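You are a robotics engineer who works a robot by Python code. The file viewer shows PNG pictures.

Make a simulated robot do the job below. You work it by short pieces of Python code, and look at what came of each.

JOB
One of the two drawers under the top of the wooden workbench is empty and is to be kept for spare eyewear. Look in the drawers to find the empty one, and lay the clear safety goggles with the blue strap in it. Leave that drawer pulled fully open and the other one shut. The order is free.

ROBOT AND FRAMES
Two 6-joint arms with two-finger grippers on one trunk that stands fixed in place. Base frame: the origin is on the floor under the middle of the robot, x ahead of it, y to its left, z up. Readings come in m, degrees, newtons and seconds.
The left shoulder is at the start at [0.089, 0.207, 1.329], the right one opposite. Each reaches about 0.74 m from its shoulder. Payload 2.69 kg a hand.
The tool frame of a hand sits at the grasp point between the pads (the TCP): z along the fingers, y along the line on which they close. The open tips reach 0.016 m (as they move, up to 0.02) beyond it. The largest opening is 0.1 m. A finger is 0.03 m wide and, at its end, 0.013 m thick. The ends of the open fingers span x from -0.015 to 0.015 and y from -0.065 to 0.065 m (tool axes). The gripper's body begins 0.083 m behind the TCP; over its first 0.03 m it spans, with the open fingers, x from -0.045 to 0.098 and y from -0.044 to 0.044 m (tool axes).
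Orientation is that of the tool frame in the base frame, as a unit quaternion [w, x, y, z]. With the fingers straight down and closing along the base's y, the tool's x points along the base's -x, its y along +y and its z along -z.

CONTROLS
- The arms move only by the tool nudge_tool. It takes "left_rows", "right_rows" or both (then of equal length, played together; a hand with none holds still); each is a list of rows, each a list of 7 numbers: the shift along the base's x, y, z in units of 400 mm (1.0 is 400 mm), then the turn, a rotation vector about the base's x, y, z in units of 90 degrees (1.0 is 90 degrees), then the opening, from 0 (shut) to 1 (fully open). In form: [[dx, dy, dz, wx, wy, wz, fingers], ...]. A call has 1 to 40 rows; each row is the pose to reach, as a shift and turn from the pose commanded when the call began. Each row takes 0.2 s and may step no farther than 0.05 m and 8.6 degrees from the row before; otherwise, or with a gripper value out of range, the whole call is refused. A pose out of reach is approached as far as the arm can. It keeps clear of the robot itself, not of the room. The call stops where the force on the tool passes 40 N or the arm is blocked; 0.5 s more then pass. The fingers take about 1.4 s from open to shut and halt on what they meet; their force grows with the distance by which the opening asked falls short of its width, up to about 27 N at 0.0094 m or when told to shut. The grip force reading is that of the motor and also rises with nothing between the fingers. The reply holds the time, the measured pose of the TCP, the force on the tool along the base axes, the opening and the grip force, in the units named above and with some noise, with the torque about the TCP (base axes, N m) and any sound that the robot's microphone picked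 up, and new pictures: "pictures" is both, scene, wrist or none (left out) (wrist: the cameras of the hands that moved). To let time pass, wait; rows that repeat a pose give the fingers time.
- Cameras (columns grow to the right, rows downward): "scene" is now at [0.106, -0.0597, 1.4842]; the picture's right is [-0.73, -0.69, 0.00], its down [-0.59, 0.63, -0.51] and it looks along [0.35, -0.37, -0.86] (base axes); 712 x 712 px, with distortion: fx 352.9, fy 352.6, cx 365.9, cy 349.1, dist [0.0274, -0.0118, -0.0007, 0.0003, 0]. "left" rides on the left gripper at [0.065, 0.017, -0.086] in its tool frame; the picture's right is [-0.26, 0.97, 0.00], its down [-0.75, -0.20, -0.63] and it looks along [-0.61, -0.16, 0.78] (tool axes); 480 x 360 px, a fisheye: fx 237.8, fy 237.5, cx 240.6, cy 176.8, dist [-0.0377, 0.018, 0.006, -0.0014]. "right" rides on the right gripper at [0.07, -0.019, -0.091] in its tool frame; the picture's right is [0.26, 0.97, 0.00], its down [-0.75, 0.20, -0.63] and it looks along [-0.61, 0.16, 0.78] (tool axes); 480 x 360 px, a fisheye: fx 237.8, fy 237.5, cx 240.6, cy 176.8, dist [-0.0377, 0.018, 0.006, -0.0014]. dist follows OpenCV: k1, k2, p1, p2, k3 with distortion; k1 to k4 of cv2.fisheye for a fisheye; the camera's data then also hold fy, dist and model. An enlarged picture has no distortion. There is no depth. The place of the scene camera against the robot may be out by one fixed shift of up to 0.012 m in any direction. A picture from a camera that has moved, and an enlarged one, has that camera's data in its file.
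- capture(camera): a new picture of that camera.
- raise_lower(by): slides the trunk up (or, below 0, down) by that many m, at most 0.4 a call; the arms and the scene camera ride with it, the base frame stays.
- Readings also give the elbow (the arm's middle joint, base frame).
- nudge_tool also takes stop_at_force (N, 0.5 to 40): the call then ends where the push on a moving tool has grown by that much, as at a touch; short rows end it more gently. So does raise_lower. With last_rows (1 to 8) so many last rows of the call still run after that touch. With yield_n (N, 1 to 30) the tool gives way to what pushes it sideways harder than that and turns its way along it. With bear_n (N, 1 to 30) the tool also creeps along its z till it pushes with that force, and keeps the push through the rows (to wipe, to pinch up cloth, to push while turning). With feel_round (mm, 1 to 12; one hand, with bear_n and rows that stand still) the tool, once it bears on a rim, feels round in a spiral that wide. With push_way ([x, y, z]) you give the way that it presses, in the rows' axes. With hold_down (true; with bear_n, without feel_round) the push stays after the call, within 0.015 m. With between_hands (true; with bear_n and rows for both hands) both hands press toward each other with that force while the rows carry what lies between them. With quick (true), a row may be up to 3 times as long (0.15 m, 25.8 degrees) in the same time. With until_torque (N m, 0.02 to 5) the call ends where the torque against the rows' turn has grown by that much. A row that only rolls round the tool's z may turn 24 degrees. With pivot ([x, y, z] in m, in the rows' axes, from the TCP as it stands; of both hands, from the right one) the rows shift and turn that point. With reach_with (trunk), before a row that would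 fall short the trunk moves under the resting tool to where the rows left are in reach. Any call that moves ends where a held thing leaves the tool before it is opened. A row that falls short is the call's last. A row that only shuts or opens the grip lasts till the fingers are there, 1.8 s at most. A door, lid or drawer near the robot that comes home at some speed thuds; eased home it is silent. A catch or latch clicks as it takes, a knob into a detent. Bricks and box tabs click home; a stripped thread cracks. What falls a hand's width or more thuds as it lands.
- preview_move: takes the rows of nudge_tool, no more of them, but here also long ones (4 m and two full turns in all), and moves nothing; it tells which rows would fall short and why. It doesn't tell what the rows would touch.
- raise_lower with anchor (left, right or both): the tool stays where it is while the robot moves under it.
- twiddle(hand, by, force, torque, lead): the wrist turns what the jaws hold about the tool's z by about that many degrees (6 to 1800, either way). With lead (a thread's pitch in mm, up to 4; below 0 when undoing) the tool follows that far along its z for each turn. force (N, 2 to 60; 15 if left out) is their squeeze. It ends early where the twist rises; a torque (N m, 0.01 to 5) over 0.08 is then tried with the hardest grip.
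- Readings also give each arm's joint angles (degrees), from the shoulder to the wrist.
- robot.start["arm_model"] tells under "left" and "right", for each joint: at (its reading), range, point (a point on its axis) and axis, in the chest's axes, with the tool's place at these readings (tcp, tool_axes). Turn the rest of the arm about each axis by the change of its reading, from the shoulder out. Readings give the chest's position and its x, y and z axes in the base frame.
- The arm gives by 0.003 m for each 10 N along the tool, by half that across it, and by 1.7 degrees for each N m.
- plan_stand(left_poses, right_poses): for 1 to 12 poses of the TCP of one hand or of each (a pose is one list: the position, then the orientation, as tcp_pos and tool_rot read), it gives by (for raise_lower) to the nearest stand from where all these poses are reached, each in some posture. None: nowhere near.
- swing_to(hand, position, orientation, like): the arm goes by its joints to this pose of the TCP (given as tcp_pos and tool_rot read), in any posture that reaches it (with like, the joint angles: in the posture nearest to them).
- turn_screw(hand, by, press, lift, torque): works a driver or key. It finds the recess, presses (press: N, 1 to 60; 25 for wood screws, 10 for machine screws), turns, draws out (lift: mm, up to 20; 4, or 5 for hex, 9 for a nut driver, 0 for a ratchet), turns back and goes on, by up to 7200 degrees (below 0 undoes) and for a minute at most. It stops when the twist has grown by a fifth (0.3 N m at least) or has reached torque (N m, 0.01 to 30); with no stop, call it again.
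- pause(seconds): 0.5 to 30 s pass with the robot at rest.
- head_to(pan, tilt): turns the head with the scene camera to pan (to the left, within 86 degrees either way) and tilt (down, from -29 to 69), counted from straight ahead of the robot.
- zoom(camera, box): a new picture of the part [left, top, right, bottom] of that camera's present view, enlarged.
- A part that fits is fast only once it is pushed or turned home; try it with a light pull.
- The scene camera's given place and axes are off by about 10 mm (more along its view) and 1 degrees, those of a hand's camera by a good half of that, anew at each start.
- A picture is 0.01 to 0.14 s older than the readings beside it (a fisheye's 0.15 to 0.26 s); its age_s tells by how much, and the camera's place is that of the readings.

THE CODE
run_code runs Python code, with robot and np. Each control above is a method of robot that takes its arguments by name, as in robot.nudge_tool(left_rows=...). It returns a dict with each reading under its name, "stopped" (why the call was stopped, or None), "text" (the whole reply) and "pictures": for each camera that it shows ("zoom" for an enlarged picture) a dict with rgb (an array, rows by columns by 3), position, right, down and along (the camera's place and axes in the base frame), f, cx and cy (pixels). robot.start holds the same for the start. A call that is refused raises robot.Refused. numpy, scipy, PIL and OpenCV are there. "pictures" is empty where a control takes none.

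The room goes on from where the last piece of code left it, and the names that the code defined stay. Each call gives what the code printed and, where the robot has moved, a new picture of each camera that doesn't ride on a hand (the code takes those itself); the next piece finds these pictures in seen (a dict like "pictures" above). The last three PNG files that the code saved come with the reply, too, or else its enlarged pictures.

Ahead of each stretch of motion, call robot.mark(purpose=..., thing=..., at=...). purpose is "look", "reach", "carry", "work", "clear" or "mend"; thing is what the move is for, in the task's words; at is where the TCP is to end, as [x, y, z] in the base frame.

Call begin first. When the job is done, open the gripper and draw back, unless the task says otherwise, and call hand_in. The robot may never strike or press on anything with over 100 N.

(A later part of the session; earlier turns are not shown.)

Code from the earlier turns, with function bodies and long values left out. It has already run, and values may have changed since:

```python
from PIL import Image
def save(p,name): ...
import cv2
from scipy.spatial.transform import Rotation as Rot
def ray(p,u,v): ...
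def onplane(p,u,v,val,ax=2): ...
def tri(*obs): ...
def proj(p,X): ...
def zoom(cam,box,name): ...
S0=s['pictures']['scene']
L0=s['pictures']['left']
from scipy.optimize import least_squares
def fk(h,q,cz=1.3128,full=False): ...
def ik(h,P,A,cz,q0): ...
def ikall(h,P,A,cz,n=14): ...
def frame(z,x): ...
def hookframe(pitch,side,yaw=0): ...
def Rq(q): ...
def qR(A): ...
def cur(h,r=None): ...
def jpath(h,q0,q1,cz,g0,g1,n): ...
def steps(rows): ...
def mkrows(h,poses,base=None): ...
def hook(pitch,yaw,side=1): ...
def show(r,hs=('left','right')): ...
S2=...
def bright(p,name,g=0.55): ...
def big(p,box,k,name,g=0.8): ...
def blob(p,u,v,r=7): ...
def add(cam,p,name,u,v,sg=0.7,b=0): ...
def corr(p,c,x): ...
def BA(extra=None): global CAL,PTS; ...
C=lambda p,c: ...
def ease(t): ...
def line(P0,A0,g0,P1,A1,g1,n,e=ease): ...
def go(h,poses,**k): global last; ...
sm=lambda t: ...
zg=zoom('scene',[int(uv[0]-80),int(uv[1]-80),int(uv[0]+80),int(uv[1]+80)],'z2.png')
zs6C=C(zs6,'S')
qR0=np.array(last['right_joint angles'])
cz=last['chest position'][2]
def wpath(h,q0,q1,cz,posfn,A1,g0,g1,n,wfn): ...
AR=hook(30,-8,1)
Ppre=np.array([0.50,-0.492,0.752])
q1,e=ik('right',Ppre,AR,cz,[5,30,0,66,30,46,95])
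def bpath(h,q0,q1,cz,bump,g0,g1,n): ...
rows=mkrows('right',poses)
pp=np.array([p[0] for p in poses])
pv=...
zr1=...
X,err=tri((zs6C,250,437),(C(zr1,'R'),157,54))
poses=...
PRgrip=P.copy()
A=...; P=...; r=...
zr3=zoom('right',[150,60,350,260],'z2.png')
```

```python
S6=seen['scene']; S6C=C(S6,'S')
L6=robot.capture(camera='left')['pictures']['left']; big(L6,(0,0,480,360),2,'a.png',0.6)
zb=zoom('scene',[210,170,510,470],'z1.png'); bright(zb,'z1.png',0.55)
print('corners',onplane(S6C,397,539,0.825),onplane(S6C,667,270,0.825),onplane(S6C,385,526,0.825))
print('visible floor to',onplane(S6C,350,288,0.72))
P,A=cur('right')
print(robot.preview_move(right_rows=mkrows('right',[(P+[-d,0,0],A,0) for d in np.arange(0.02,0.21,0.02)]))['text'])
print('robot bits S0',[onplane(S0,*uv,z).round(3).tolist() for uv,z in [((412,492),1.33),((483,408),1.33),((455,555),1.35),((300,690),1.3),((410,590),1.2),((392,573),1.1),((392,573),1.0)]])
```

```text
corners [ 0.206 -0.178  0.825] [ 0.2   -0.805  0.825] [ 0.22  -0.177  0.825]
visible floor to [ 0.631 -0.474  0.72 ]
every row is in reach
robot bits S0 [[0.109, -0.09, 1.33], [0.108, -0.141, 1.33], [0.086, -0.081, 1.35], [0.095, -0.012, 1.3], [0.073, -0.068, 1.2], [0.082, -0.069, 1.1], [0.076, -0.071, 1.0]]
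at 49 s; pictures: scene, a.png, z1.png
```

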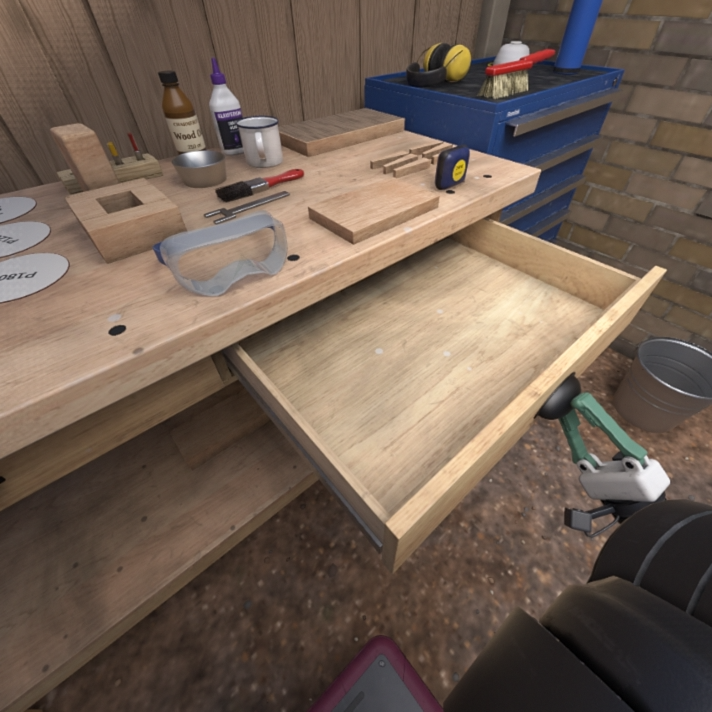

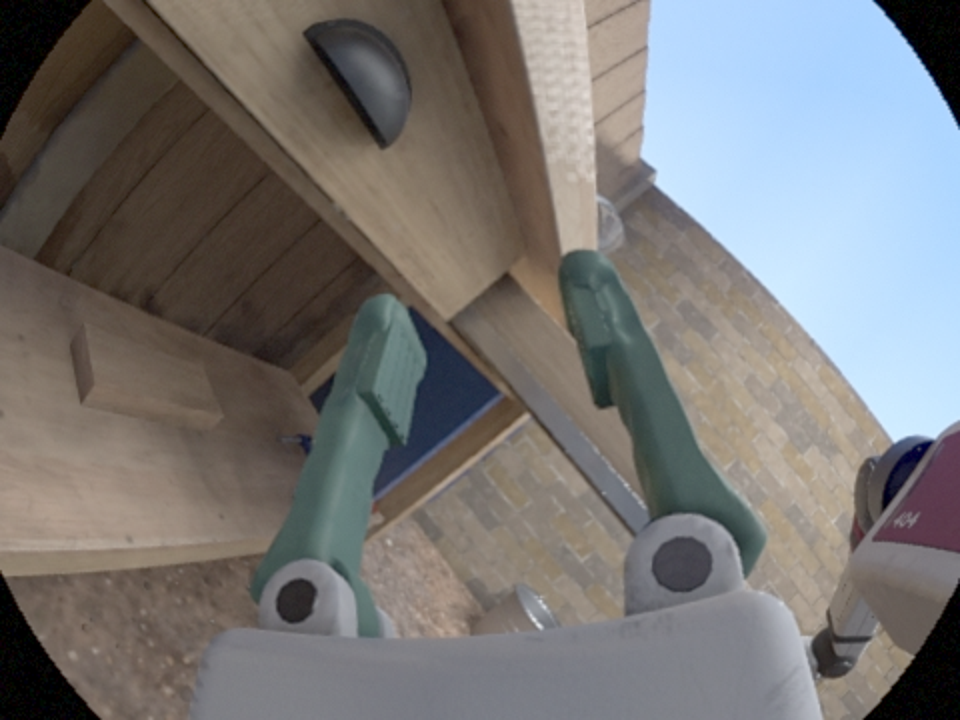

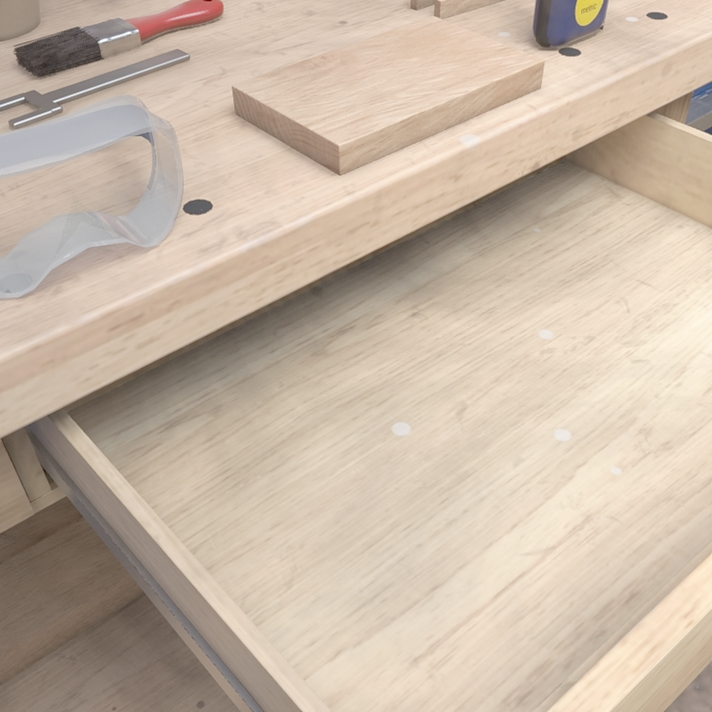

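```python
P,A=cur('right')
robot.mark(purpose='work',thing='right drawer, pulled fully open',at=list(map(float,P+[-0.06,0,0])))
r=go('right',line(P,A,0,P+[-0.09,-0.0005,0],A,0,10,e=lambda t:t),stop_at_force=10)
print('travel',PRgrip-cur('right')[0])
zr3=zoom('right',[150,60,350,260],'z2.png'); big(zr3,(0,0,480,480),2,'z2.png',0.6)
zb=zoom('scene',[210,170,510,470],'z1.png'); bright(zb,'z1.png',0.7)
```

```text
t 50.8 stopped stopped in row 4 (right hand): the force on the tool changed by as much as was asked; the commanded pose now lies on the row's line, as far along as the tool got chest [0.0024, -0.0013, 0.9788]
  right [0.1522, -0.4908, 0.7583] [0.635, 0.393, 0.311, 0.588] F [8.0, 0.1, 0.3] T [-0.06, -0.14, 0.05] w 0.0134 26.7 q [-53.8, 35.0, 0.0, 95.6, 34.6, 76.5, 99.8]
["right joints allow a turn about the tool's z of: [70.0, -270.0]", "stopped in row 4 (right hand): the force on the tool changed by as much as was asked; the commanded pose now lies on the row's line, as far along as the tool got"]
travel [ 0.384  0.001 -0.   ]
at 51 s; pictures: scene, z2.png, z1.png
```

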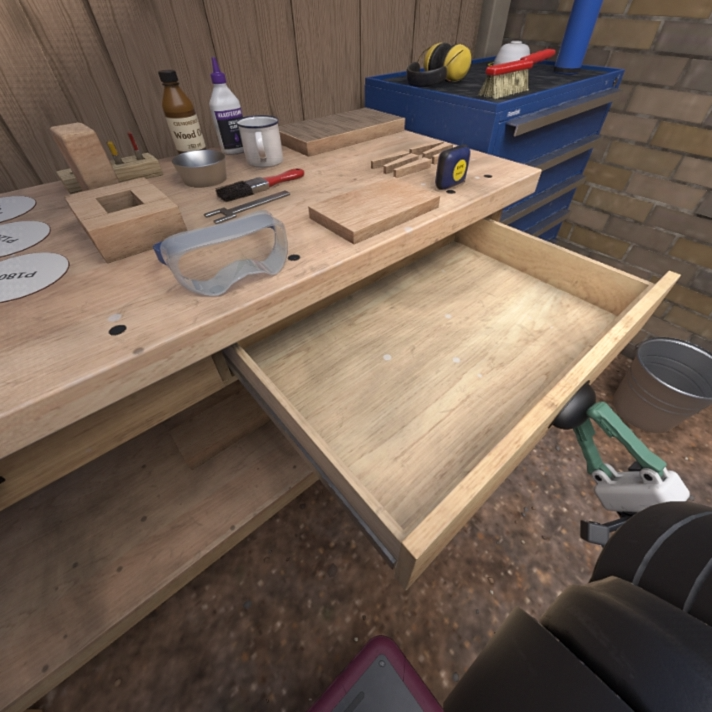

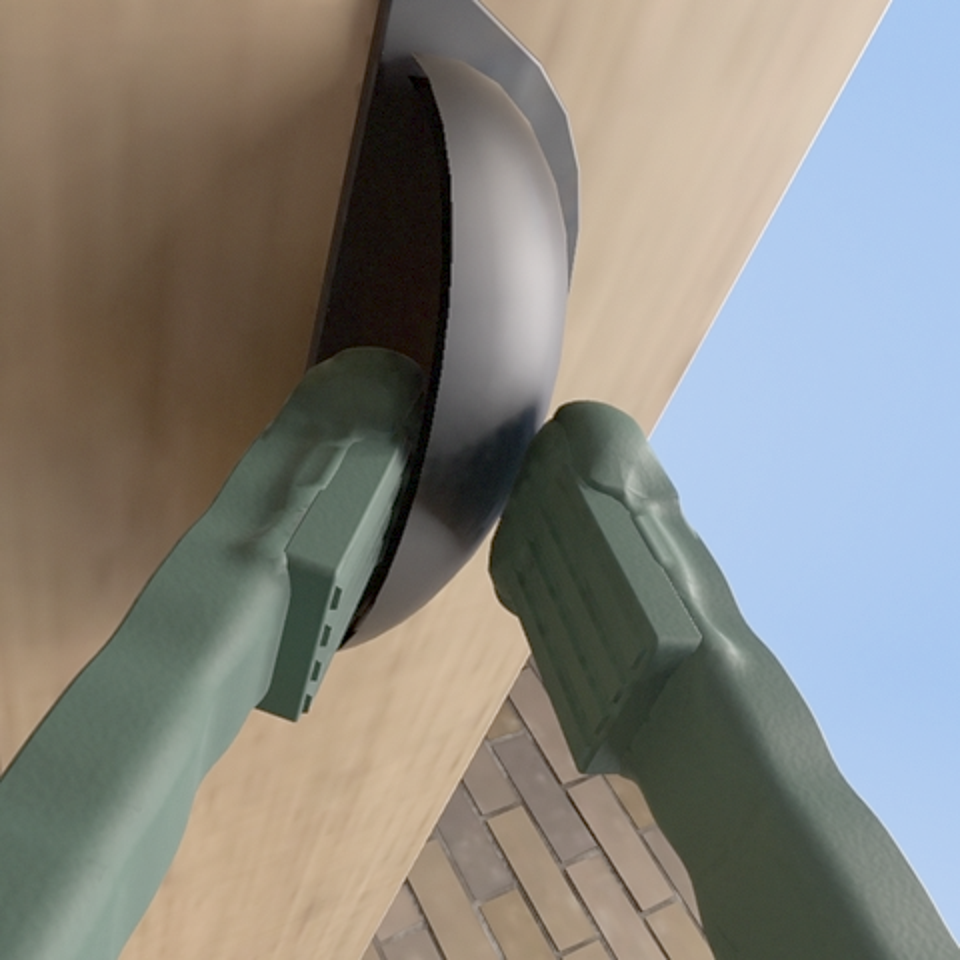

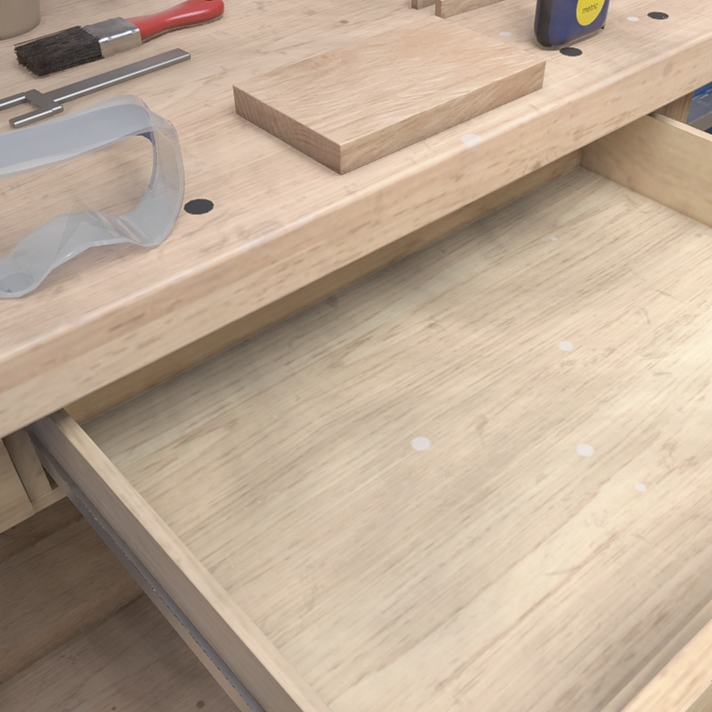

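```python
S7=seen['scene']; S7C=C(S7,'S')
print('corners',onplane(S7C,415,558,0.825),onplane(S7C,681,276,0.825))
zg0=dict(S0); zg0.update(f=1574.1,fy=1574.1,cx=869.7,cy=573.8,model=None); zg0C=C(zg0,'S'); zgC=C(zg,'S')
print('lobes',onplane(zgC,372,535,0.8805),onplane(zgC,625,441,0.8805),onplane(zg0C,335,506,0.8805),onplane(zg0C,493,414,0.8805))
print('nose apex',tri((zgC,483,345),(zg0C,410,395)))
print('strap corner L',tri((zgC,93,319),(zg0C,122,352)))
print('frame back top right',tri((zgC,590,157),(zg0C,455,209)),'left',tri((zgC,135,295),(zg0C,168,382)))
print('drawer floor',tri((S7C,*np.array([210,170])+np.array([581,166])*300/712),(S7C,456,240))[0] if False else '')
# orthographic views at several heights
def ortho(p,z,x0=0.52,x1=0.72,y0=-0.33,y1=-0.11,k=2000):
    xs=np.arange(x1,x0,-1/k); ys=np.arange(y1,y0,-1/k); X,Y=np.meshgrid(xs,ys,indexing='ij')
    uv=proj(p,np.stack([X.ravel(),Y.ravel(),np.full(X.size,z)],1)).reshape(*X.shape,2).astype(np.float32)
    im=cv2.remap(np.asarray(p['rgb']).astype(np.uint8),uv[...,0],uv[...,1],cv2.INTER_CUBIC)
    for x in np.arange(0.54,0.72,0.02):
        r_=int((x1-x)*k); cv2.line(im,(0,r_),(im.shape[1],r_),(255,255,0),1); cv2.putText(im,'%.2f'%x,(0,r_),0,0.4,(0,0,0))
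    for y in np.arange(-0.32,-0.11,0.04):
        c_=int((y1-y)*k); cv2.line(im,(c_,0),(c_,im.shape[0]),(255,255,0),1); cv2.putText(im,'%.2f'%y,(c_,12),0,0.4,(0,0,0))
    return im
ims=[ortho(p,0.948) for p in (C(S0,'S'),C(S2,'S'),zgC,C(L0,'L'))]
Image.fromarray(np.vstack([np.hstack(ims[:2]),np.hstack(ims[2:])])).save('o.png')
```

```text
corners [ 0.187 -0.178  0.825] [ 0.18  -0.803  0.825]
lobes [ 0.557 -0.195  0.88 ] [ 0.55  -0.276  0.88 ] [ 0.556 -0.191  0.88 ] [ 0.545 -0.271  0.88 ]
nose apex (array([ 0.538, -0.236,  0.934]), [0.0002, 0.0002])
strap corner L (array([ 0.664, -0.168,  0.916]), [0.0012, 0.0012])
frame back top right (array([ 0.596, -0.308,  0.946]), [0.0019, 0.0019]) left (array([ 0.608, -0.17 ,  0.945]), [0.001, 0.001])
drawer floor
at 51 s; pictures: o.png
```

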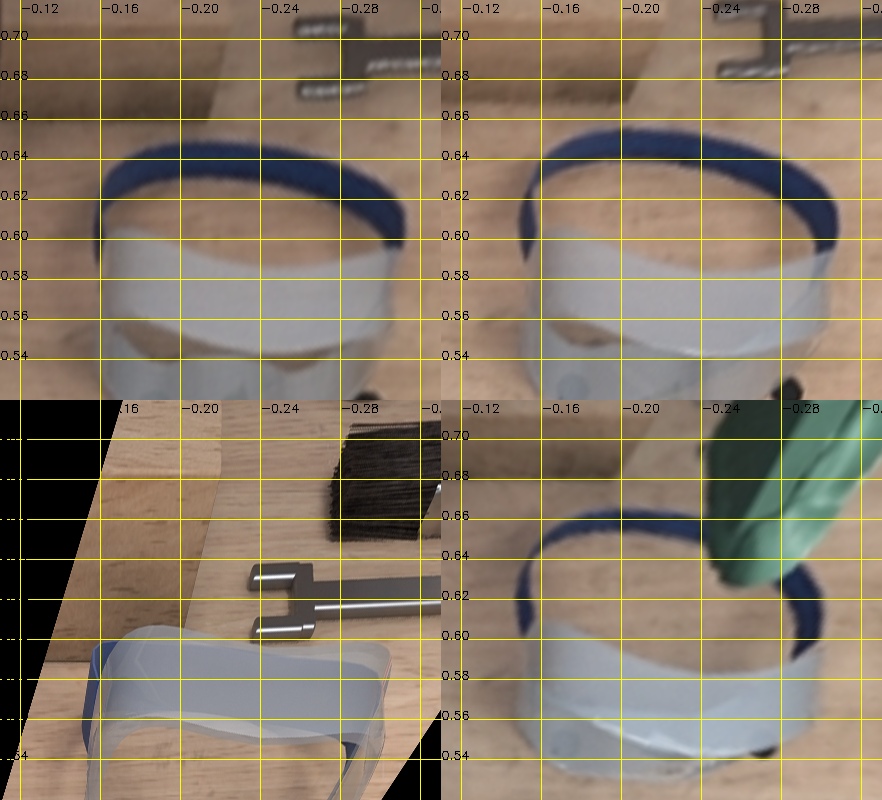

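```python
AG=Rot.from_euler('z',-6,degrees=True).as_matrix()@hook(-90,0,1)
for c in (1.26,1.28,1.30):
    print(c,[(ik('right',np.array(P_),AG,c,[53,8,0,54,12,-105,100])[0].round(0).tolist()) for P_ in ([0.56,-0.236,1.02],[0.56,-0.236,0.94],[0.33,-0.45,0.78])])
P,A=cur('right')
P1=P+[-0.003,0,-0.003]; Pb=np.array([0.085,-0.49,0.745])
poses=[(P,A,0.45),(P1,A,0.45)]+line(P1,A,.45,Pb,A,.45,4)
pv=robot.preview_move(right_rows=mkrows('right',poses)); print(pv['text'])
if 'every row' in pv['text']:
    robot.mark(purpose='clear',thing='pull of the right drawer',at=list(map(float,Pb)))
    r=go('right',poses)
    if r['stopped'] is None and cur('right')[0][0]<0.095:
        robot.mark(purpose='reach',thing='clear safety goggles with the blue strap',at=[0.56,-0.236,0.943])
        r=robot.raise_lower(by=0.305); last=r; show(r)
```

```text
1.26 [[59.0, 12.0, 0.0, 58.0, 16.0, -115.0, 108.0], [50.0, 9.0, 0.0, 60.0, 12.0, -108.0, 106.0], [0.0, 33.0, 0.0, 86.0, 33.0, -87.0, 94.0]]
1.28 [[55.0, 11.0, 0.0, 62.0, 15.0, -115.0, 108.0], [49.0, 8.0, 0.0, 56.0, 11.0, -103.0, 106.0], [1.0, 31.0, 0.0, 81.0, 32.0, -83.0, 92.0]]
1.3 [[52.0, 10.0, 0.0, 65.0, 14.0, -115.0, 108.0], [49.0, 7.0, 0.0, 52.0, 11.0, -99.0, 105.0], [3.0, 29.0, 0.0, 75.0, 30.0, -79.0, 89.0]]
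every row is in reach
t 54.1 stopped None chest [0.001, -0.0005, 0.9789]
  right [0.0814, -0.488, 0.7473] [0.635, 0.394, 0.309, 0.589] F [-0.1, 0.3, -0.3] T [0.0, 0.0, -0.01] w 0.0453 0.0 q [-57.0, 31.5, 0.0, 84.5, 30.2, 89.0, 106.8]
["right joints allow a turn about the tool's z of: [60.0, -270.0]"]
t 58.3 stopped None chest [-0.0005, -0.0007, 1.2837]
  left [0.39, 0.1883, 1.0243] [0.688, 0.522, 0.154, 0.479] F [-0.1, 0.9, -0.3] T [0.02, 0.03, -0.01] w 0.045 0.1 q [-14.7, 6.5, 0.0, 85.9, -39.6, 59.7, -59.1]
  right [0.0812, -0.4886, 1.0506] [0.634, 0.394, 0.309, 0.589] F [0.0, -0.7, 0.1] T [-0.01, 0.01, -0.01] w 0.0453 0.0 q [-56.9, 31.3, 0.0, 84.3, 30.1, 88.9, 106.8]
at 58 s; pictures: scene
```

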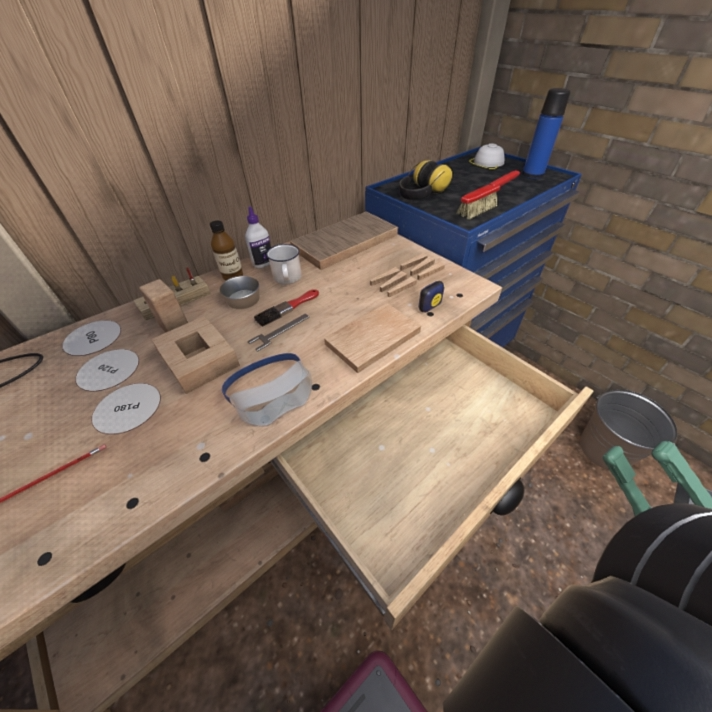

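```python
S8=seen['scene']; S8C=C(S8,'S')
print('floor',tri((S7C,387.5,357.5),(S8C,381,448)),tri((S7C,456.3,360),(S8C,436,451)))
print('corners',onplane(S8C,394,613,0.825),onplane(S8C,592,391,0.825),tri((S7C,415,558),(S8C,394,613)),tri((S7C,681,276),(S8C,592,391)))
zg8=zoom('scene',[205,330,335,460],'z1.png')
cz=last['chest position'][2]; qR=np.array(last['right_joint angles'])
Apre=Rot.from_euler('z',-6,degrees=True).as_matrix()@hook(-84,0,1); Ppre=np.array([0.556,-0.236,1.0])
q1,e=ik('right',Ppre,Apre,cz,[53,8,0,54,12,-105,100]); print(q1,e)
for bump in ([0]*7,[0,10,0,25,0,0,0],[0,15,0,35,0,0,0]):
    poses=bpath('right',qR,q1,cz,bump,0.45,0.8,26); poses[-1]=(Ppre,Apre,0.8)
    rows=mkrows('right',poses); print(steps(rows)); pp=np.array([p[0] for p in poses]); print(pp[1::2].T); print(np.array([p[1][:,2] for p in poses])[1::2].T)
    print(robot.preview_move(right_rows=mkrows('right',poses+[(np.array([0.56,-0.236,0.943]),AG,0.8)]))['text'])
```

```text
floor (array([ 0.434, -0.391,  0.722]), [0.0012, 0.0012]) (array([ 0.35 , -0.479,  0.718]), [0.0041, 0.0041])
corners [ 0.191 -0.182  0.825] [ 0.184 -0.801  0.825] (array([ 0.192, -0.188,  0.786]), [0.0016, 0.0016]) (array([ 0.182, -0.799,  0.827]), [0.0019, 0.0019])
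[  46.638    8.489    0.      75.101   10.713 -113.854  107.878] 4.51535881482636e-15
(np.float64(0.0391), np.float64(5.48))
[[ 0.127  0.183  0.246  0.312  0.378  0.439  0.49   0.529  0.555  0.567  0.57   0.565  0.556]
 [-0.492 -0.493 -0.489 -0.478 -0.457 -0.429 -0.396 -0.36  -0.325 -0.294 -0.269 -0.25  -0.236]
 [ 1.015  0.974  0.932  0.893  0.861  0.84   0.833  0.84   0.86   0.89   0.927  0.965  1.   ]]
[[ 0.899  0.939  0.969  0.981  0.968  0.922  0.844  0.735  0.605  0.465  0.328  0.205  0.104]
 [-0.166 -0.19  -0.201 -0.191 -0.159 -0.109 -0.051  0.002  0.039  0.054  0.046  0.021 -0.011]
 [ 0.406  0.287  0.143 -0.021 -0.196 -0.371 -0.534 -0.678 -0.795 -0.884 -0.944 -0.979 -0.995]]
every row is in reach
(np.float64(0.0392), np.float64(6.79))
[[ 0.145  0.219  0.295  0.368  0.434  0.491  0.537  0.571  0.592  0.598  0.591  0.576  0.556]
 [-0.483 -0.472 -0.454 -0.433 -0.412 -0.395 -0.382 -0.368 -0.349 -0.324 -0.294 -0.263 -0.236]
 [ 1.039  1.033  1.032  1.034  1.037  1.037  1.033  1.023  1.011  0.999  0.992  0.993  1.   ]]
[[ 0.877  0.904  0.934  0.963  0.986  0.997  0.985  0.935  0.836  0.687  0.498  0.294  0.104]
 [-0.107 -0.063 -0.01   0.04   0.07   0.073  0.052  0.022 -0.    -0.005 -0.     0.001 -0.011]
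 [ 0.468  0.423  0.358  0.268  0.15   0.005 -0.166 -0.354 -0.548 -0.726 -0.867 -0.956 -0.995]]
every row is in reach
(np.float64(0.0416), np.float64(7.77))
[[ 0.153  0.231  0.308  0.377  0.437  0.489  0.533  0.568  0.592  0.602  0.597  0.579  0.556]
 [-0.48  -0.461 -0.435 -0.405 -0.38  -0.365 -0.36  -0.359 -0.353 -0.335 -0.305 -0.27  -0.236]
 [ 1.05   1.058  1.073  1.091  1.106  1.114  1.111  1.098  1.074  1.046  1.021  1.005  1.   ]]
[[ 0.867  0.881  0.898  0.919  0.945  0.973  0.991  0.974  0.902  0.762  0.562  0.329  0.104]
 [-0.08  -0.005  0.079  0.153  0.193  0.186  0.133  0.059 -0.003 -0.03  -0.025 -0.011 -0.011]
 [ 0.491  0.472  0.432  0.364  0.264  0.134 -0.027 -0.218 -0.432 -0.646 -0.826 -0.944 -0.995]]
every row is in reach
at 58 s; pictures: scene, z1.png
```

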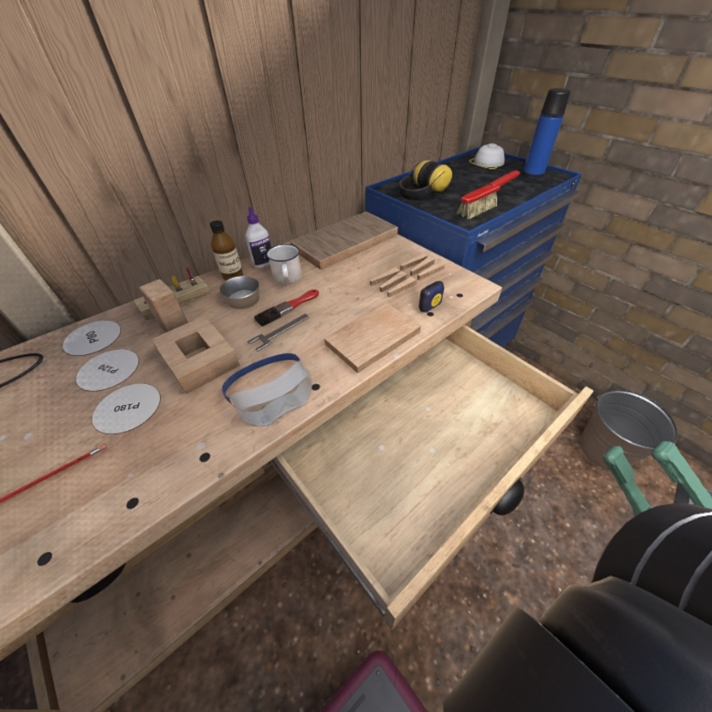

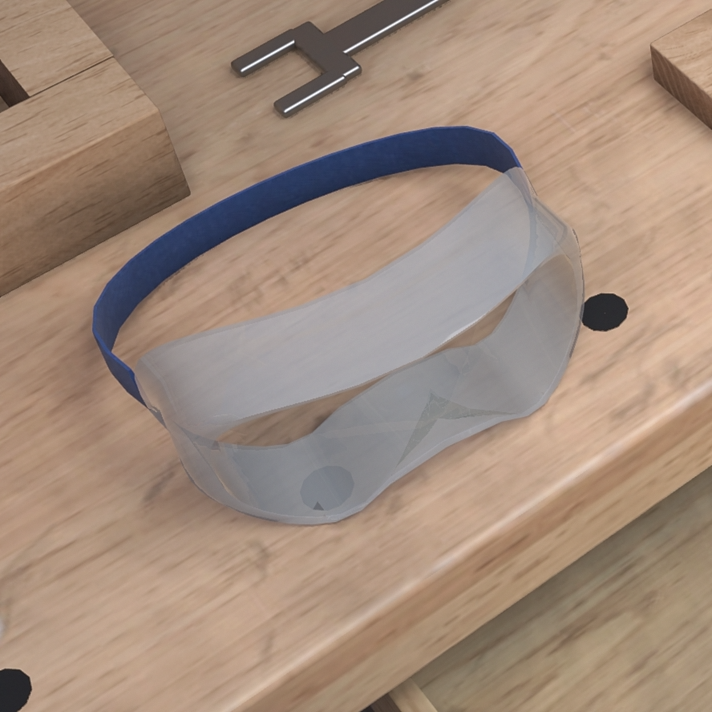

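```python
zg8C=C(zg8,'S')
def edge(a,b,y=-0.236):
    best=None
    for z in np.arange(0.92,0.98,0.0005):
        xs=[]
        for p,uvs in (a,b):
            W=np.array([onplane(p,*uv,z) for uv in uvs]); o=np.argsort(W[:,1]); xs.append(np.interp(y,W[o,1],W[o,0]))
        d=abs(xs[0]-xs[1])
        if best is None or d<best[0]: best=(d,xs[0],z)
    return np.round(best[1:],4).tolist()
print('back',edge((zg8C,[(250,321),(310,301),(370,275),(430,239)]),(zgC,[(280,243),(370,226),(440,206),(510,182)])))
print('front',edge((zg8C,[(280,408),(360,386),(440,350),(490,314)]),(zgC,[(320,313),(400,297),(480,273),(550,247)])))
P,A=cur('right')
Ppre=np.array([0.558,-0.236,1.0]); q1,e=ik('right',Ppre,Apre,cz,q1)
pf=lambda t:P+(Ppre-P)*ease(t)+np.array([0,0,0.035])*np.sin(np.pi*t)
poses,qs=wpath('right',qR,q1,cz,pf,Apre,0.45,0.8,28,lambda t:0.65*t+0.35*(3*t*t-2*t**3))
rows=mkrows('right',poses); print(steps(rows))
for (p_,a_,g_),q in zip(poses,qs): print(p_,a_[:,2],q.round(0),fk('right',q,cz,True)[2][5])
print(robot.preview_move(right_rows=mkrows('right',poses+[(np.array([0.56,-0.236,0.943]),AG,0.8)]))['text'])
```

```text
back [0.5819, 0.9545]
front [0.5396, 0.9535]
(np.float64(0.0572), np.float64(82.41))
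[ 0.088 -0.485  1.054] [ 0.902 -0.109  0.418] [-61.  34.   0.  89.  30.  84. 107.] [-0.097 -0.462  0.968]
[ 0.098 -0.48   1.057] [ 0.942 -0.07   0.329] [-64.  36.   0.  94.  29.  78. 107.] [-0.095 -0.466  0.989]
[ 0.109 -0.474  1.059] [0.98  0.008 0.201] [-69.  42.   0.  98.  29.  73. 107.] [-0.092 -0.475  1.018]
[ 0.123 -0.465  1.059] [ 0.97   0.226 -0.085] [-78.  58.   0. 103.  28.  66. 107.] [-0.076 -0.512  1.076]
[ 0.139 -0.449  1.05 ] [ 0.982  0.182 -0.057] [-75.  53.   0. 107.  27.  59. 107.] [-0.062 -0.487  1.061]
[ 0.157 -0.431  1.044] [ 0.993  0.118 -0.011] [-72.  46.   0. 113.  27.  52. 107.] [-0.046 -0.455  1.047]
[ 0.175 -0.412  1.045] [0.998 0.014 0.062] [-68.  36.   0. 119.  26.  45. 107.] [-0.029 -0.415  1.032]
[ 0.192 -0.393  1.052] [ 0.978 -0.143  0.151] [-64.  22.   0. 125.  25.  37. 107.] [-0.009 -0.364  1.021]
[ 0.208 -0.38   1.059] [ 0.934 -0.293  0.204] [-60.   8.   0. 131.  24.  29. 107.] [ 0.016 -0.32   1.018]
[ 0.226 -0.37   1.064] [ 0.899 -0.387  0.207] [-57.  -2.   0. 135.  24.  21. 107.] [ 0.042 -0.291  1.022]
[ 0.245 -0.361  1.066] [ 0.886 -0.428  0.179] [-53.  -9.   0. 138.  23.  13. 107.] [ 0.064 -0.273  1.029]
[ 0.266 -0.35   1.066] [ 0.897 -0.421  0.135] [-50. -13.   0. 141.  22.   5. 107.] [ 0.082 -0.264  1.038]
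[ 0.287 -0.337  1.064] [ 0.934 -0.348  0.08 ] [-47. -13.   0. 143.  21.  -4. 107.] [ 0.095 -0.266  1.048]
[ 0.336 -0.346  1.037] [ 0.8    0.335 -0.497] [-46.  66.   0. 135.  20. -12. 107.] [ 0.172 -0.415  1.139]
[ 0.351 -0.344  1.047] [ 0.719  0.298 -0.628] [-43.  79.   0. 138.  20. -21. 107.] [ 0.203 -0.405  1.176]
[ 0.365 -0.339  1.055] [ 0.856  0.232 -0.461] [-36.  56.   0. 140.  19. -29. 107.] [ 0.189 -0.386  1.149]
[ 0.387 -0.327  1.051] [ 0.923  0.154 -0.352] [-28.  35.   0. 140.  18. -38. 107.] [ 0.197 -0.358  1.123]
[ 0.408 -0.315  1.047] [ 0.928  0.124 -0.352] [-21.  26.   0. 139.  17. -46. 107.] [ 0.218 -0.341  1.12 ]
[ 0.429 -0.304  1.043] [ 0.915  0.114 -0.387] [-14.  21.   0. 138.  16. -54. 108.] [ 0.241 -0.328  1.123]
[ 0.449 -0.294  1.039] [ 0.892  0.114 -0.438] [ -8.  17.   0. 136.  16. -62. 108.] [ 0.266 -0.317  1.129]
[ 0.468 -0.284  1.034] [ 0.858  0.117 -0.501] [ -2.  15.   0. 133.  15. -69. 108.] [ 0.292 -0.308  1.137]
[ 0.486 -0.274  1.03 ] [ 0.812  0.119 -0.571] [  4.  13.   0. 129.  14. -77. 108.] [ 0.319 -0.299  1.147]
[ 0.502 -0.266  1.025] [ 0.755  0.118 -0.645] [ 10.  12.   0. 125.  14. -84. 108.] [ 0.347 -0.29   1.157]
[ 0.517 -0.258  1.02 ] [ 0.682  0.112 -0.723] [ 16.  11.   0. 119.  13. -91. 108.] [ 0.377 -0.281  1.168]
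[ 0.53  -0.251  1.015] [ 0.592  0.099 -0.8  ] [ 23.  10.   0. 113.  12. -97. 108.] [ 0.409 -0.271  1.179]
[ 0.542 -0.245  1.01 ] [ 0.479  0.077 -0.875] [  29.    9.    0.  104.   12. -103.  108.] [ 0.444 -0.261  1.189]
[ 0.551 -0.24   1.005] [ 0.333  0.044 -0.942] [  37.    9.    0.   93.   11. -108.  108.] [ 0.483 -0.249  1.198]
[ 0.558 -0.236  1.   ] [ 0.104 -0.011 -0.995] [  47.    9.    0.   74.   11. -113.  108.] [ 0.537 -0.234  1.204]
right hand would fall short: row 3, 4, 5, 6, 7, 8, 11, 12, 13, 14 (row 3: joint 1 at its end (1 is at the shoulder); short by 0.007 m and 5.0 degrees; another posture of the arm reaches the last pose; with reach_with the robot looks for a place from which the rows are in reach)
at 58 s; pictures: scene
```

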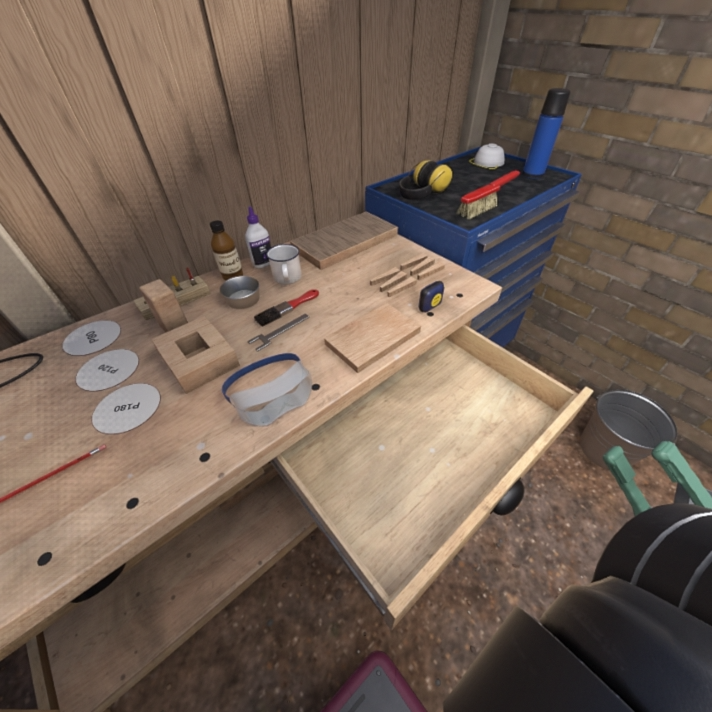

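```python
Ppre=np.array([0.559,-0.236,1.0]); q1,e=ik('right',Ppre,Apre,cz,q1)
poses=bpath('right',qR,q1,cz,[-3,6,0,34,0,0,0],0.45,0.8,26); poses[-1]=(Ppre,Apre,0.8)
rows=mkrows('right',poses); print(steps(rows)); pp=np.array([p[0] for p in poses]); print(pp[1::2].T)
low=np.array([min((p+a@np.array(v))[2] for v in ([0,-0.055,0.02],[0,0.055,0.02],[0.1,-0.05,-0.09],[0,-0.06,-0.2])) for p,a,g in poses]); print(low)
pv=robot.preview_move(right_rows=mkrows('right',poses+[(np.array([0.56,-0.236,0.943]),AG,0.8)])); print(pv['text'])
if 'every row' in pv['text'] and steps(rows)[1]<8.55 and low[pp[:,0]>0.45].min()>0.966:
    robot.mark(purpose='reach',thing='clear safety goggles with the blue strap',at=[0.561,-0.236,0.943])
    r=go('right',poses)
    R3=robot.capture(camera='right')['pictures']['right']; big(R3,(0,0,480,360),2,'a.png',0.9)
    zr4=zoom('right',[110,0,380,270],'z2.png'); big(zr4,(0,0,480,480),2,'z2.png',1)
```

```text
(np.float64(0.0387), np.float64(7.33))
[[ 0.144  0.216  0.289  0.358  0.42   0.475  0.522  0.56   0.585  0.596  0.593  0.578  0.559]
 [-0.478 -0.461 -0.436 -0.408 -0.381 -0.36  -0.344 -0.331 -0.317 -0.299 -0.277 -0.255 -0.236]
 [ 1.044  1.043  1.049  1.058  1.066  1.067  1.06   1.046  1.028  1.01   0.998  0.995  1.   ]]
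[0.896 0.895 0.896 0.899 0.905 0.913 0.923 0.935 0.947 0.96  0.974 0.988 1.002 1.005 0.997 0.989 0.98  0.971 0.963 0.957 0.953 0.952 0.954 0.959
 0.966 0.974]
every row is in reach
at 58 s; pictures: scene
```

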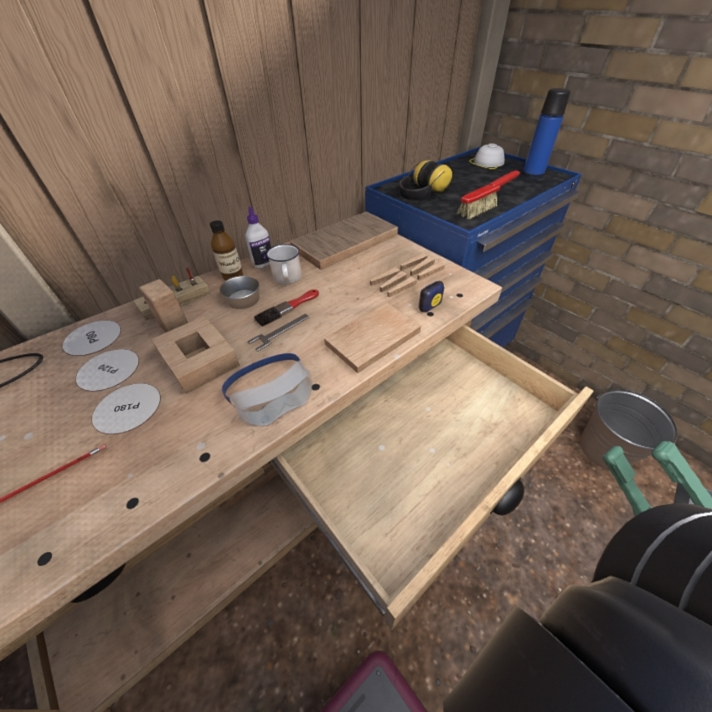

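```python
def bp2(x,n=28):
    out=[];qs=[]
    for i in range(1,n+1):
        t=i/n; t=0.5*t+0.5*(3*t*t-2*t**3)
        q=qR*(1-t)+q1*t; q[[0,1,3]]+=x[:3]*4*t*(1-t)+x[3:6]*4*t*(1-t)*(2*t-1)+x[6:9]*4*t*(1-t)*(2*t-1)**2
        P_,A_=fk('right',q,cz); out.append((P_,A_,0.45+0.35*t)); qs.append(q)
    return out,np.array(qs)
P,A=cur('right'); dvec=Ppre-P; 
def cost(x):
    po,qs=bp2(x); pp=np.array([p[0] for p in po]); u=np.clip((pp-P)@dvec/(dvec@dvec),0,1)
    ref=P+u[:,None]*dvec; ref[:,2]+=0.05*np.sin(np.pi*u**2)
    low=np.array([(p+a@np.array([0,-0.055,0.02]))[2] for p,a,g in po])
    return np.r_[(pp-ref).ravel(),8*np.clip(0.976-low,0,1)[:-1],0.0006*x[3:],0.02*np.clip(qs[:,3]-136,0,99)]
xb=least_squares(cost,[-3,6,34,0,0,0,0,0,0],x_scale=10).x; print(xb)
poses,qs=bp2(xb); poses[-1]=(Ppre,Apre,0.8)
rows=mkrows('right',poses); print(steps(rows)); pp=np.array([p[0] for p in poses]); print(pp[1::2].T); print(qs[1::3].round(0))
low=np.array([min((p+a@np.array(v))[2] for v in ([0,-0.055,0.02],[0,0.055,0.02],[0.1,-0.05,-0.09],[0,-0.06,-0.2])) for p,a,g in poses]); print(low)
pv=robot.preview_move(right_rows=mkrows('right',poses+[(np.array([0.56,-0.236,0.943]),AG,0.8)])); print(pv['text'])
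if 'every row' in pv['text'] and steps(rows)[1]<8.55 and steps(rows)[0]<0.05 and low[pp[:,0]>0.45].min()>0.968 and low.min()>0.87:
    robot.mark(purpose='reach',thing='clear safety goggles with the blue strap',at=[0.561,-0.236,0.943])
    r=go('right',poses)
    R3=robot.capture(camera='right')['pictures']['right']; big(R3,(0,0,480,360),2,'a.png',0.9)
    zr4=zoom('right',[110,0,380,270],'z2.png'); big(zr4,(0,0,480,480),2,'z2.png',1)
```

```text
[-26.077  -4.019  54.605 -14.564  16.586  24.468  17.137 -16.176  24.589]
(np.float64(0.0295), np.float64(8.67))
[[ 0.129  0.182  0.232  0.277  0.316  0.349  0.38   0.412  0.449  0.491  0.532  0.562  0.571  0.559]
 [-0.463 -0.437 -0.414 -0.391 -0.367 -0.343 -0.321 -0.303 -0.289 -0.276 -0.262 -0.246 -0.237 -0.236]
 [ 1.042  1.044  1.053  1.06   1.062  1.06   1.058  1.057  1.056  1.053  1.044  1.029  1.012  1.   ]]
[[ -52.   25.    0.   93.   29.   80.  107.]
 [ -46.   17.    0.  106.   28.   62.  107.]
 [ -42.   13.    0.  117.   25.   40.  107.]
 [ -38.   14.    0.  127.   23.   15.  107.]
 [ -31.   16.    0.  134.   20.  -12.  107.]
 [ -18.   16.    0.  136.   18.  -39.  107.]
 [   1.   14.    0.  131.   15.  -64.  108.]
 [  21.   11.    0.  115.   13.  -87.  108.]
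 [  39.    9.    0.   90.   12. -105.  108.]]
[0.889 0.884 0.883 0.886 0.893 0.903 0.914 0.925 0.937 0.949 0.962 0.974 0.987 1.001 1.004 1.002 1.001 1.    0.999 0.997 0.993 0.989 0.985 0.98
 0.976 0.973 0.973 0.974]
every row is in reach
at 58 s; pictures: scene
```

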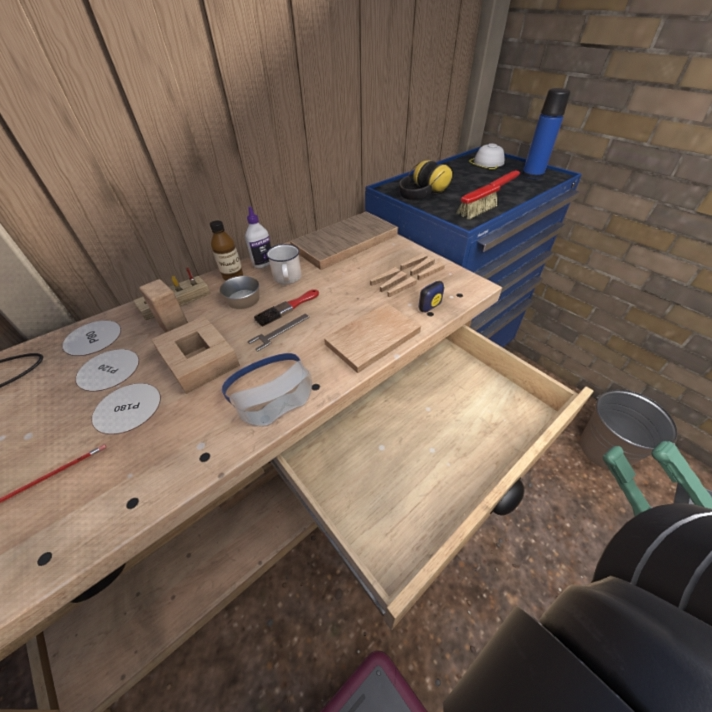

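```python
poses,qs=bp2(xb,31); poses[-1]=(Ppre,Apre,0.8)
rows=mkrows('right',poses); print(steps(rows))
pv=robot.preview_move(right_rows=mkrows('right',poses+[(np.array([0.56,-0.236,0.943]),AG,0.8)])); print(pv['text'])
if 'every row' in pv['text'] and steps(rows)[1]<8.55:
    robot.mark(purpose='reach',thing='clear safety goggles with the blue strap',at=[0.561,-0.236,0.943])
    r=go('right',poses)
    R3=robot.capture(camera='right')['pictures']['right']; big(R3,(0,0,480,360),2,'a.png',0.9)
    zr4=zoom('right',[110,0,380,270],'z2.png'); big(zr4,(0,0,480,480),2,'z2.png',1)
```

```text
(np.float64(0.0267), np.float64(7.86))
every row is in reach
t 62.1 stopped None chest [-0.0007, -0.0003, 1.2841]
  right [0.3816, -0.3193, 1.0573] [0.383, 0.565, 0.421, 0.597] F [-0.2, 0.2, -0.1] T [0.0, 0.01, 0.01] w 0.0632 0.0 q [-30.0, 19.4, 0.0, 118.8, -40.8, 3.9, 170.5]
['right hand out of reach, approached as far as the arm can: row 16 (row 16: joint 6 at its end (1 is at the shoulder); short by 0.008 m and 2.0 degrees)', "right joints allow a turn about the tool's z of: [0.0, -340.0]"]
at 62 s; pictures: scene, a.png, z2.png
```

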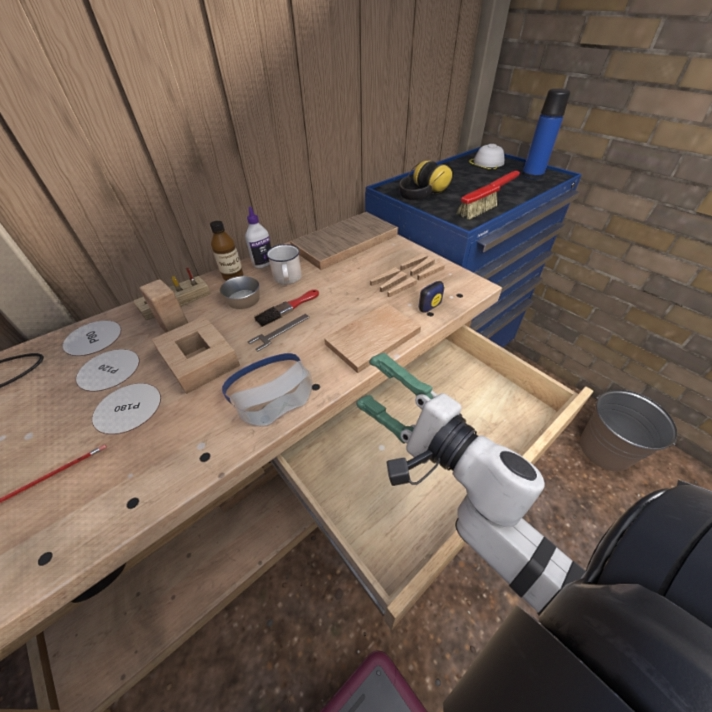

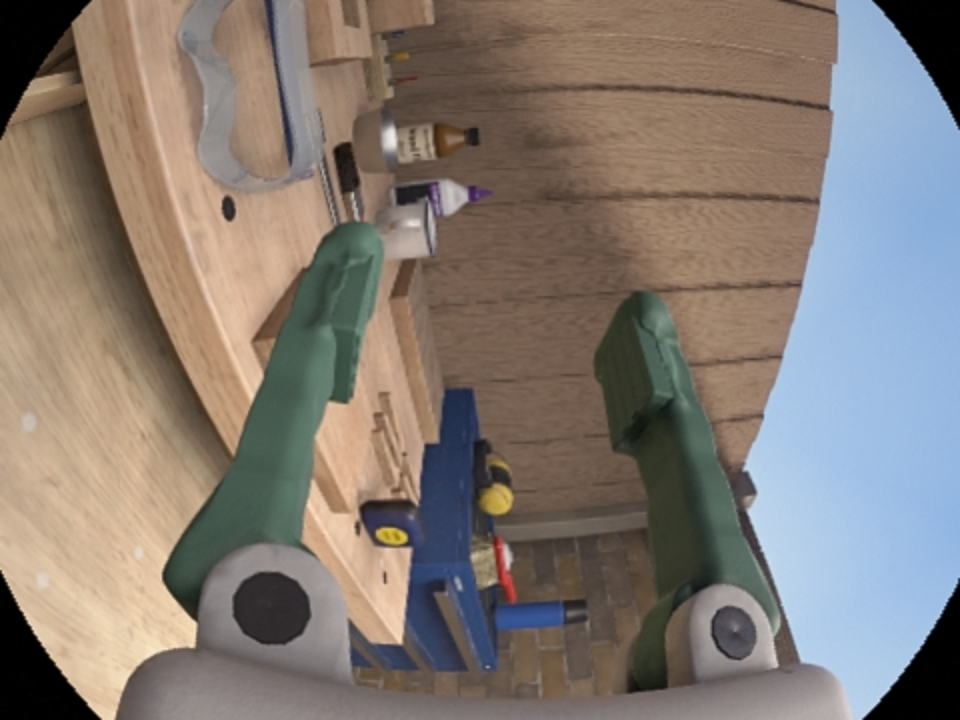

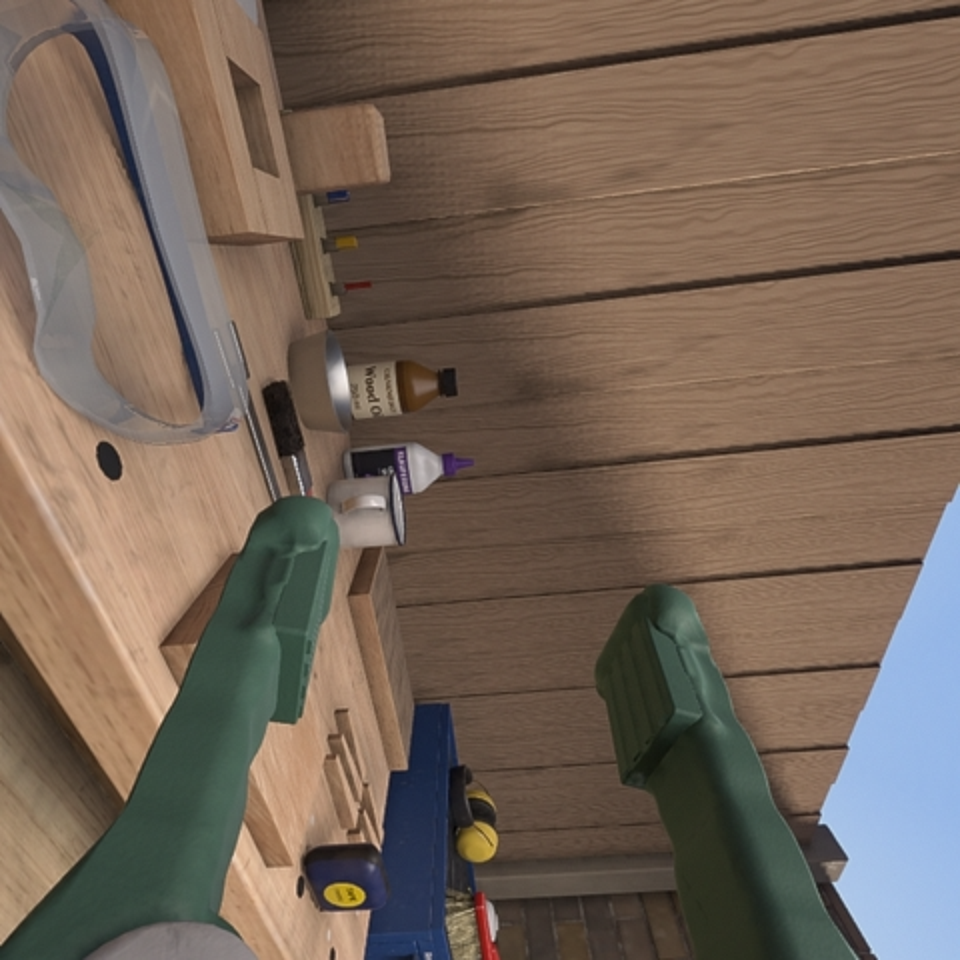

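```python
qn=np.array(last['right_joint angles'])
for i in (20,22,24):
    Pt,At,_=poses[i]; print(i,Pt,At[:,2],qs[i].round(0))
    pp=[fk('right',qn+(qs[i]-qn)*t,cz) for t in np.linspace(0,1,9)]
    print(np.array([p for p,a in pp]).T, np.array([(p+a@[0,-0.055,0.02])[2] for p,a in pp]))
```

```text
20 [ 0.468 -0.283  1.055] [ 0.93   0.145 -0.338] [ -6.  15.   0. 134.  16. -56. 108.]
[[ 0.381  0.395  0.408  0.42   0.432  0.444  0.454  0.463  0.468]
 [-0.32  -0.338 -0.351 -0.358 -0.357 -0.349 -0.333 -0.311 -0.283]
 [ 1.057  1.068  1.072  1.072  1.069  1.064  1.06   1.056  1.055]] [1.006 1.016 1.02  1.02  1.016 1.01  1.004 1.    0.999]
22 [ 0.507 -0.271  1.05 ] [ 0.867  0.14  -0.478] [  6.  14.   0. 127.  15. -70. 108.]
[[ 0.381  0.402  0.421  0.439  0.457  0.474  0.488  0.5    0.507]
 [-0.32  -0.342 -0.358 -0.365 -0.363 -0.352 -0.331 -0.304 -0.271]
 [ 1.057  1.066  1.069  1.066  1.061  1.055  1.051  1.049  1.05 ]] [1.006 1.015 1.017 1.013 1.007 1.    0.995 0.993 0.994]
24 [ 0.542 -0.257  1.04 ] [ 0.758  0.126 -0.64 ] [ 18.  12.   0. 117.  14. -84. 108.]
[[ 0.381  0.41   0.435  0.46   0.483  0.504  0.522  0.536  0.542]
 [-0.32  -0.347 -0.365 -0.373 -0.369 -0.354 -0.328 -0.295 -0.257]
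 [ 1.057  1.062  1.06   1.053  1.045  1.038  1.033  1.034  1.04 ]] [1.006 1.01  1.007 1.    0.99  0.982 0.978 0.979 0.987]
at 62 s; pictures: none, as the robot has not moved
```

```python
robot.mark(purpose='reach',thing='clear safety goggles with the blue strap',at=[0.561,-0.236,0.943])
Pt,At,_=poses[22]
r=robot.swing_to(hand='right',position=list(map(float,Pt)),orientation=qR(At),like=list(map(float,qs[22]))); last=r; show(r,('right',))
if r['stopped'] is None and np.abs(np.array(r['right_joint angles'])-qs[22]).max()<10:
    rest=poses[23:]
    pv=robot.preview_move(right_rows=mkrows('right',rest+[(np.array([0.56,-0.236,0.943]),AG,0.8)])); print(pv['text'],steps(mkrows('right',rest)))
    if 'every row' in pv['text']:
        r=go('right',rest)
        R3=robot.capture(camera='right')['pictures']['right']; big(R3,(0,0,480,360),2,'a.png',0.9)
        zr4=zoom('right',[110,0,380,270],'z2.png'); big(zr4,(0,0,480,480),2,'z2.png',1)
```

```text
Traceback (most recent call last):
  File "code42", line 4, in <module>
    r=robot.swing_to(hand='right',position=list(map(float,Pt)),orientation=qR(At),like=list(map(float,qs[22]))); last=r; show(r,('right',))
                                                                           ~~^^^^
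TypeError: 'numpy.ndarray' object is not callable
at 62 s; pictures: none, as the robot has not moved
```

```python
def quat(A):
    q=Rot.from_matrix(A).as_quat(); return [float(q[3]),float(q[0]),float(q[1]),float(q[2])]
robot.mark(purpose='reach',thing='clear safety goggles with the blue strap',at=[0.561,-0.236,0.943])
r=robot.swing_to(hand='right',position=list(map(float,Pt)),orientation=quat(At),like=list(map(float,qs[22]))); last=r; show(r,('right',))
if r['stopped'] is None and np.abs(np.array(r['right_joint angles'])-qs[22]).max()<10:
    rest=poses[23:]
    pv=robot.preview_move(right_rows=mkrows('right',rest+[(np.array([0.56,-0.236,0.943]),AG,0.8)])); print(pv['text'],steps(mkrows('right',rest)))
    if 'every row' in pv['text']:
        r=go('right',rest)
        R3=robot.capture(camera='right')['pictures']['right']; big(R3,(0,0,480,360),2,'a.png',0.9)
        zr4=zoom('right',[110,0,380,270],'z2.png'); big(zr4,(0,0,480,480),2,'z2.png',1)
```

```text
t 64.2 stopped None chest [-0.0004, -0.0008, 1.2841]
  right [0.5075, -0.2702, 1.0502] [0.279, 0.636, 0.579, 0.428] F [0.8, 0.1, 0.0] T [0.0, -0.02, 0.04] w 0.0632 0.1 q [5.9, 13.3, 0.0, 127.3, 14.9, -70.4, 107.3]
every row is in reach (np.float64(0.0197), np.float64(7.86))
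t 66.3 stopped None chest [-0.0002, -0.0005, 1.2841]
  right [0.5588, -0.2342, 0.9997] [0.039, 0.743, 0.668, 0.033] F [-0.2, 0.3, -0.1] T [0.02, -0.01, -0.03] w 0.0803 0.0 q [47.1, 8.5, 0.0, 73.8, 10.7, -113.3, 107.9]
["right joints allow a turn about the tool's z of: [60.0, -280.0]"]
at 66 s; pictures: scene, a.png, z2.png
```

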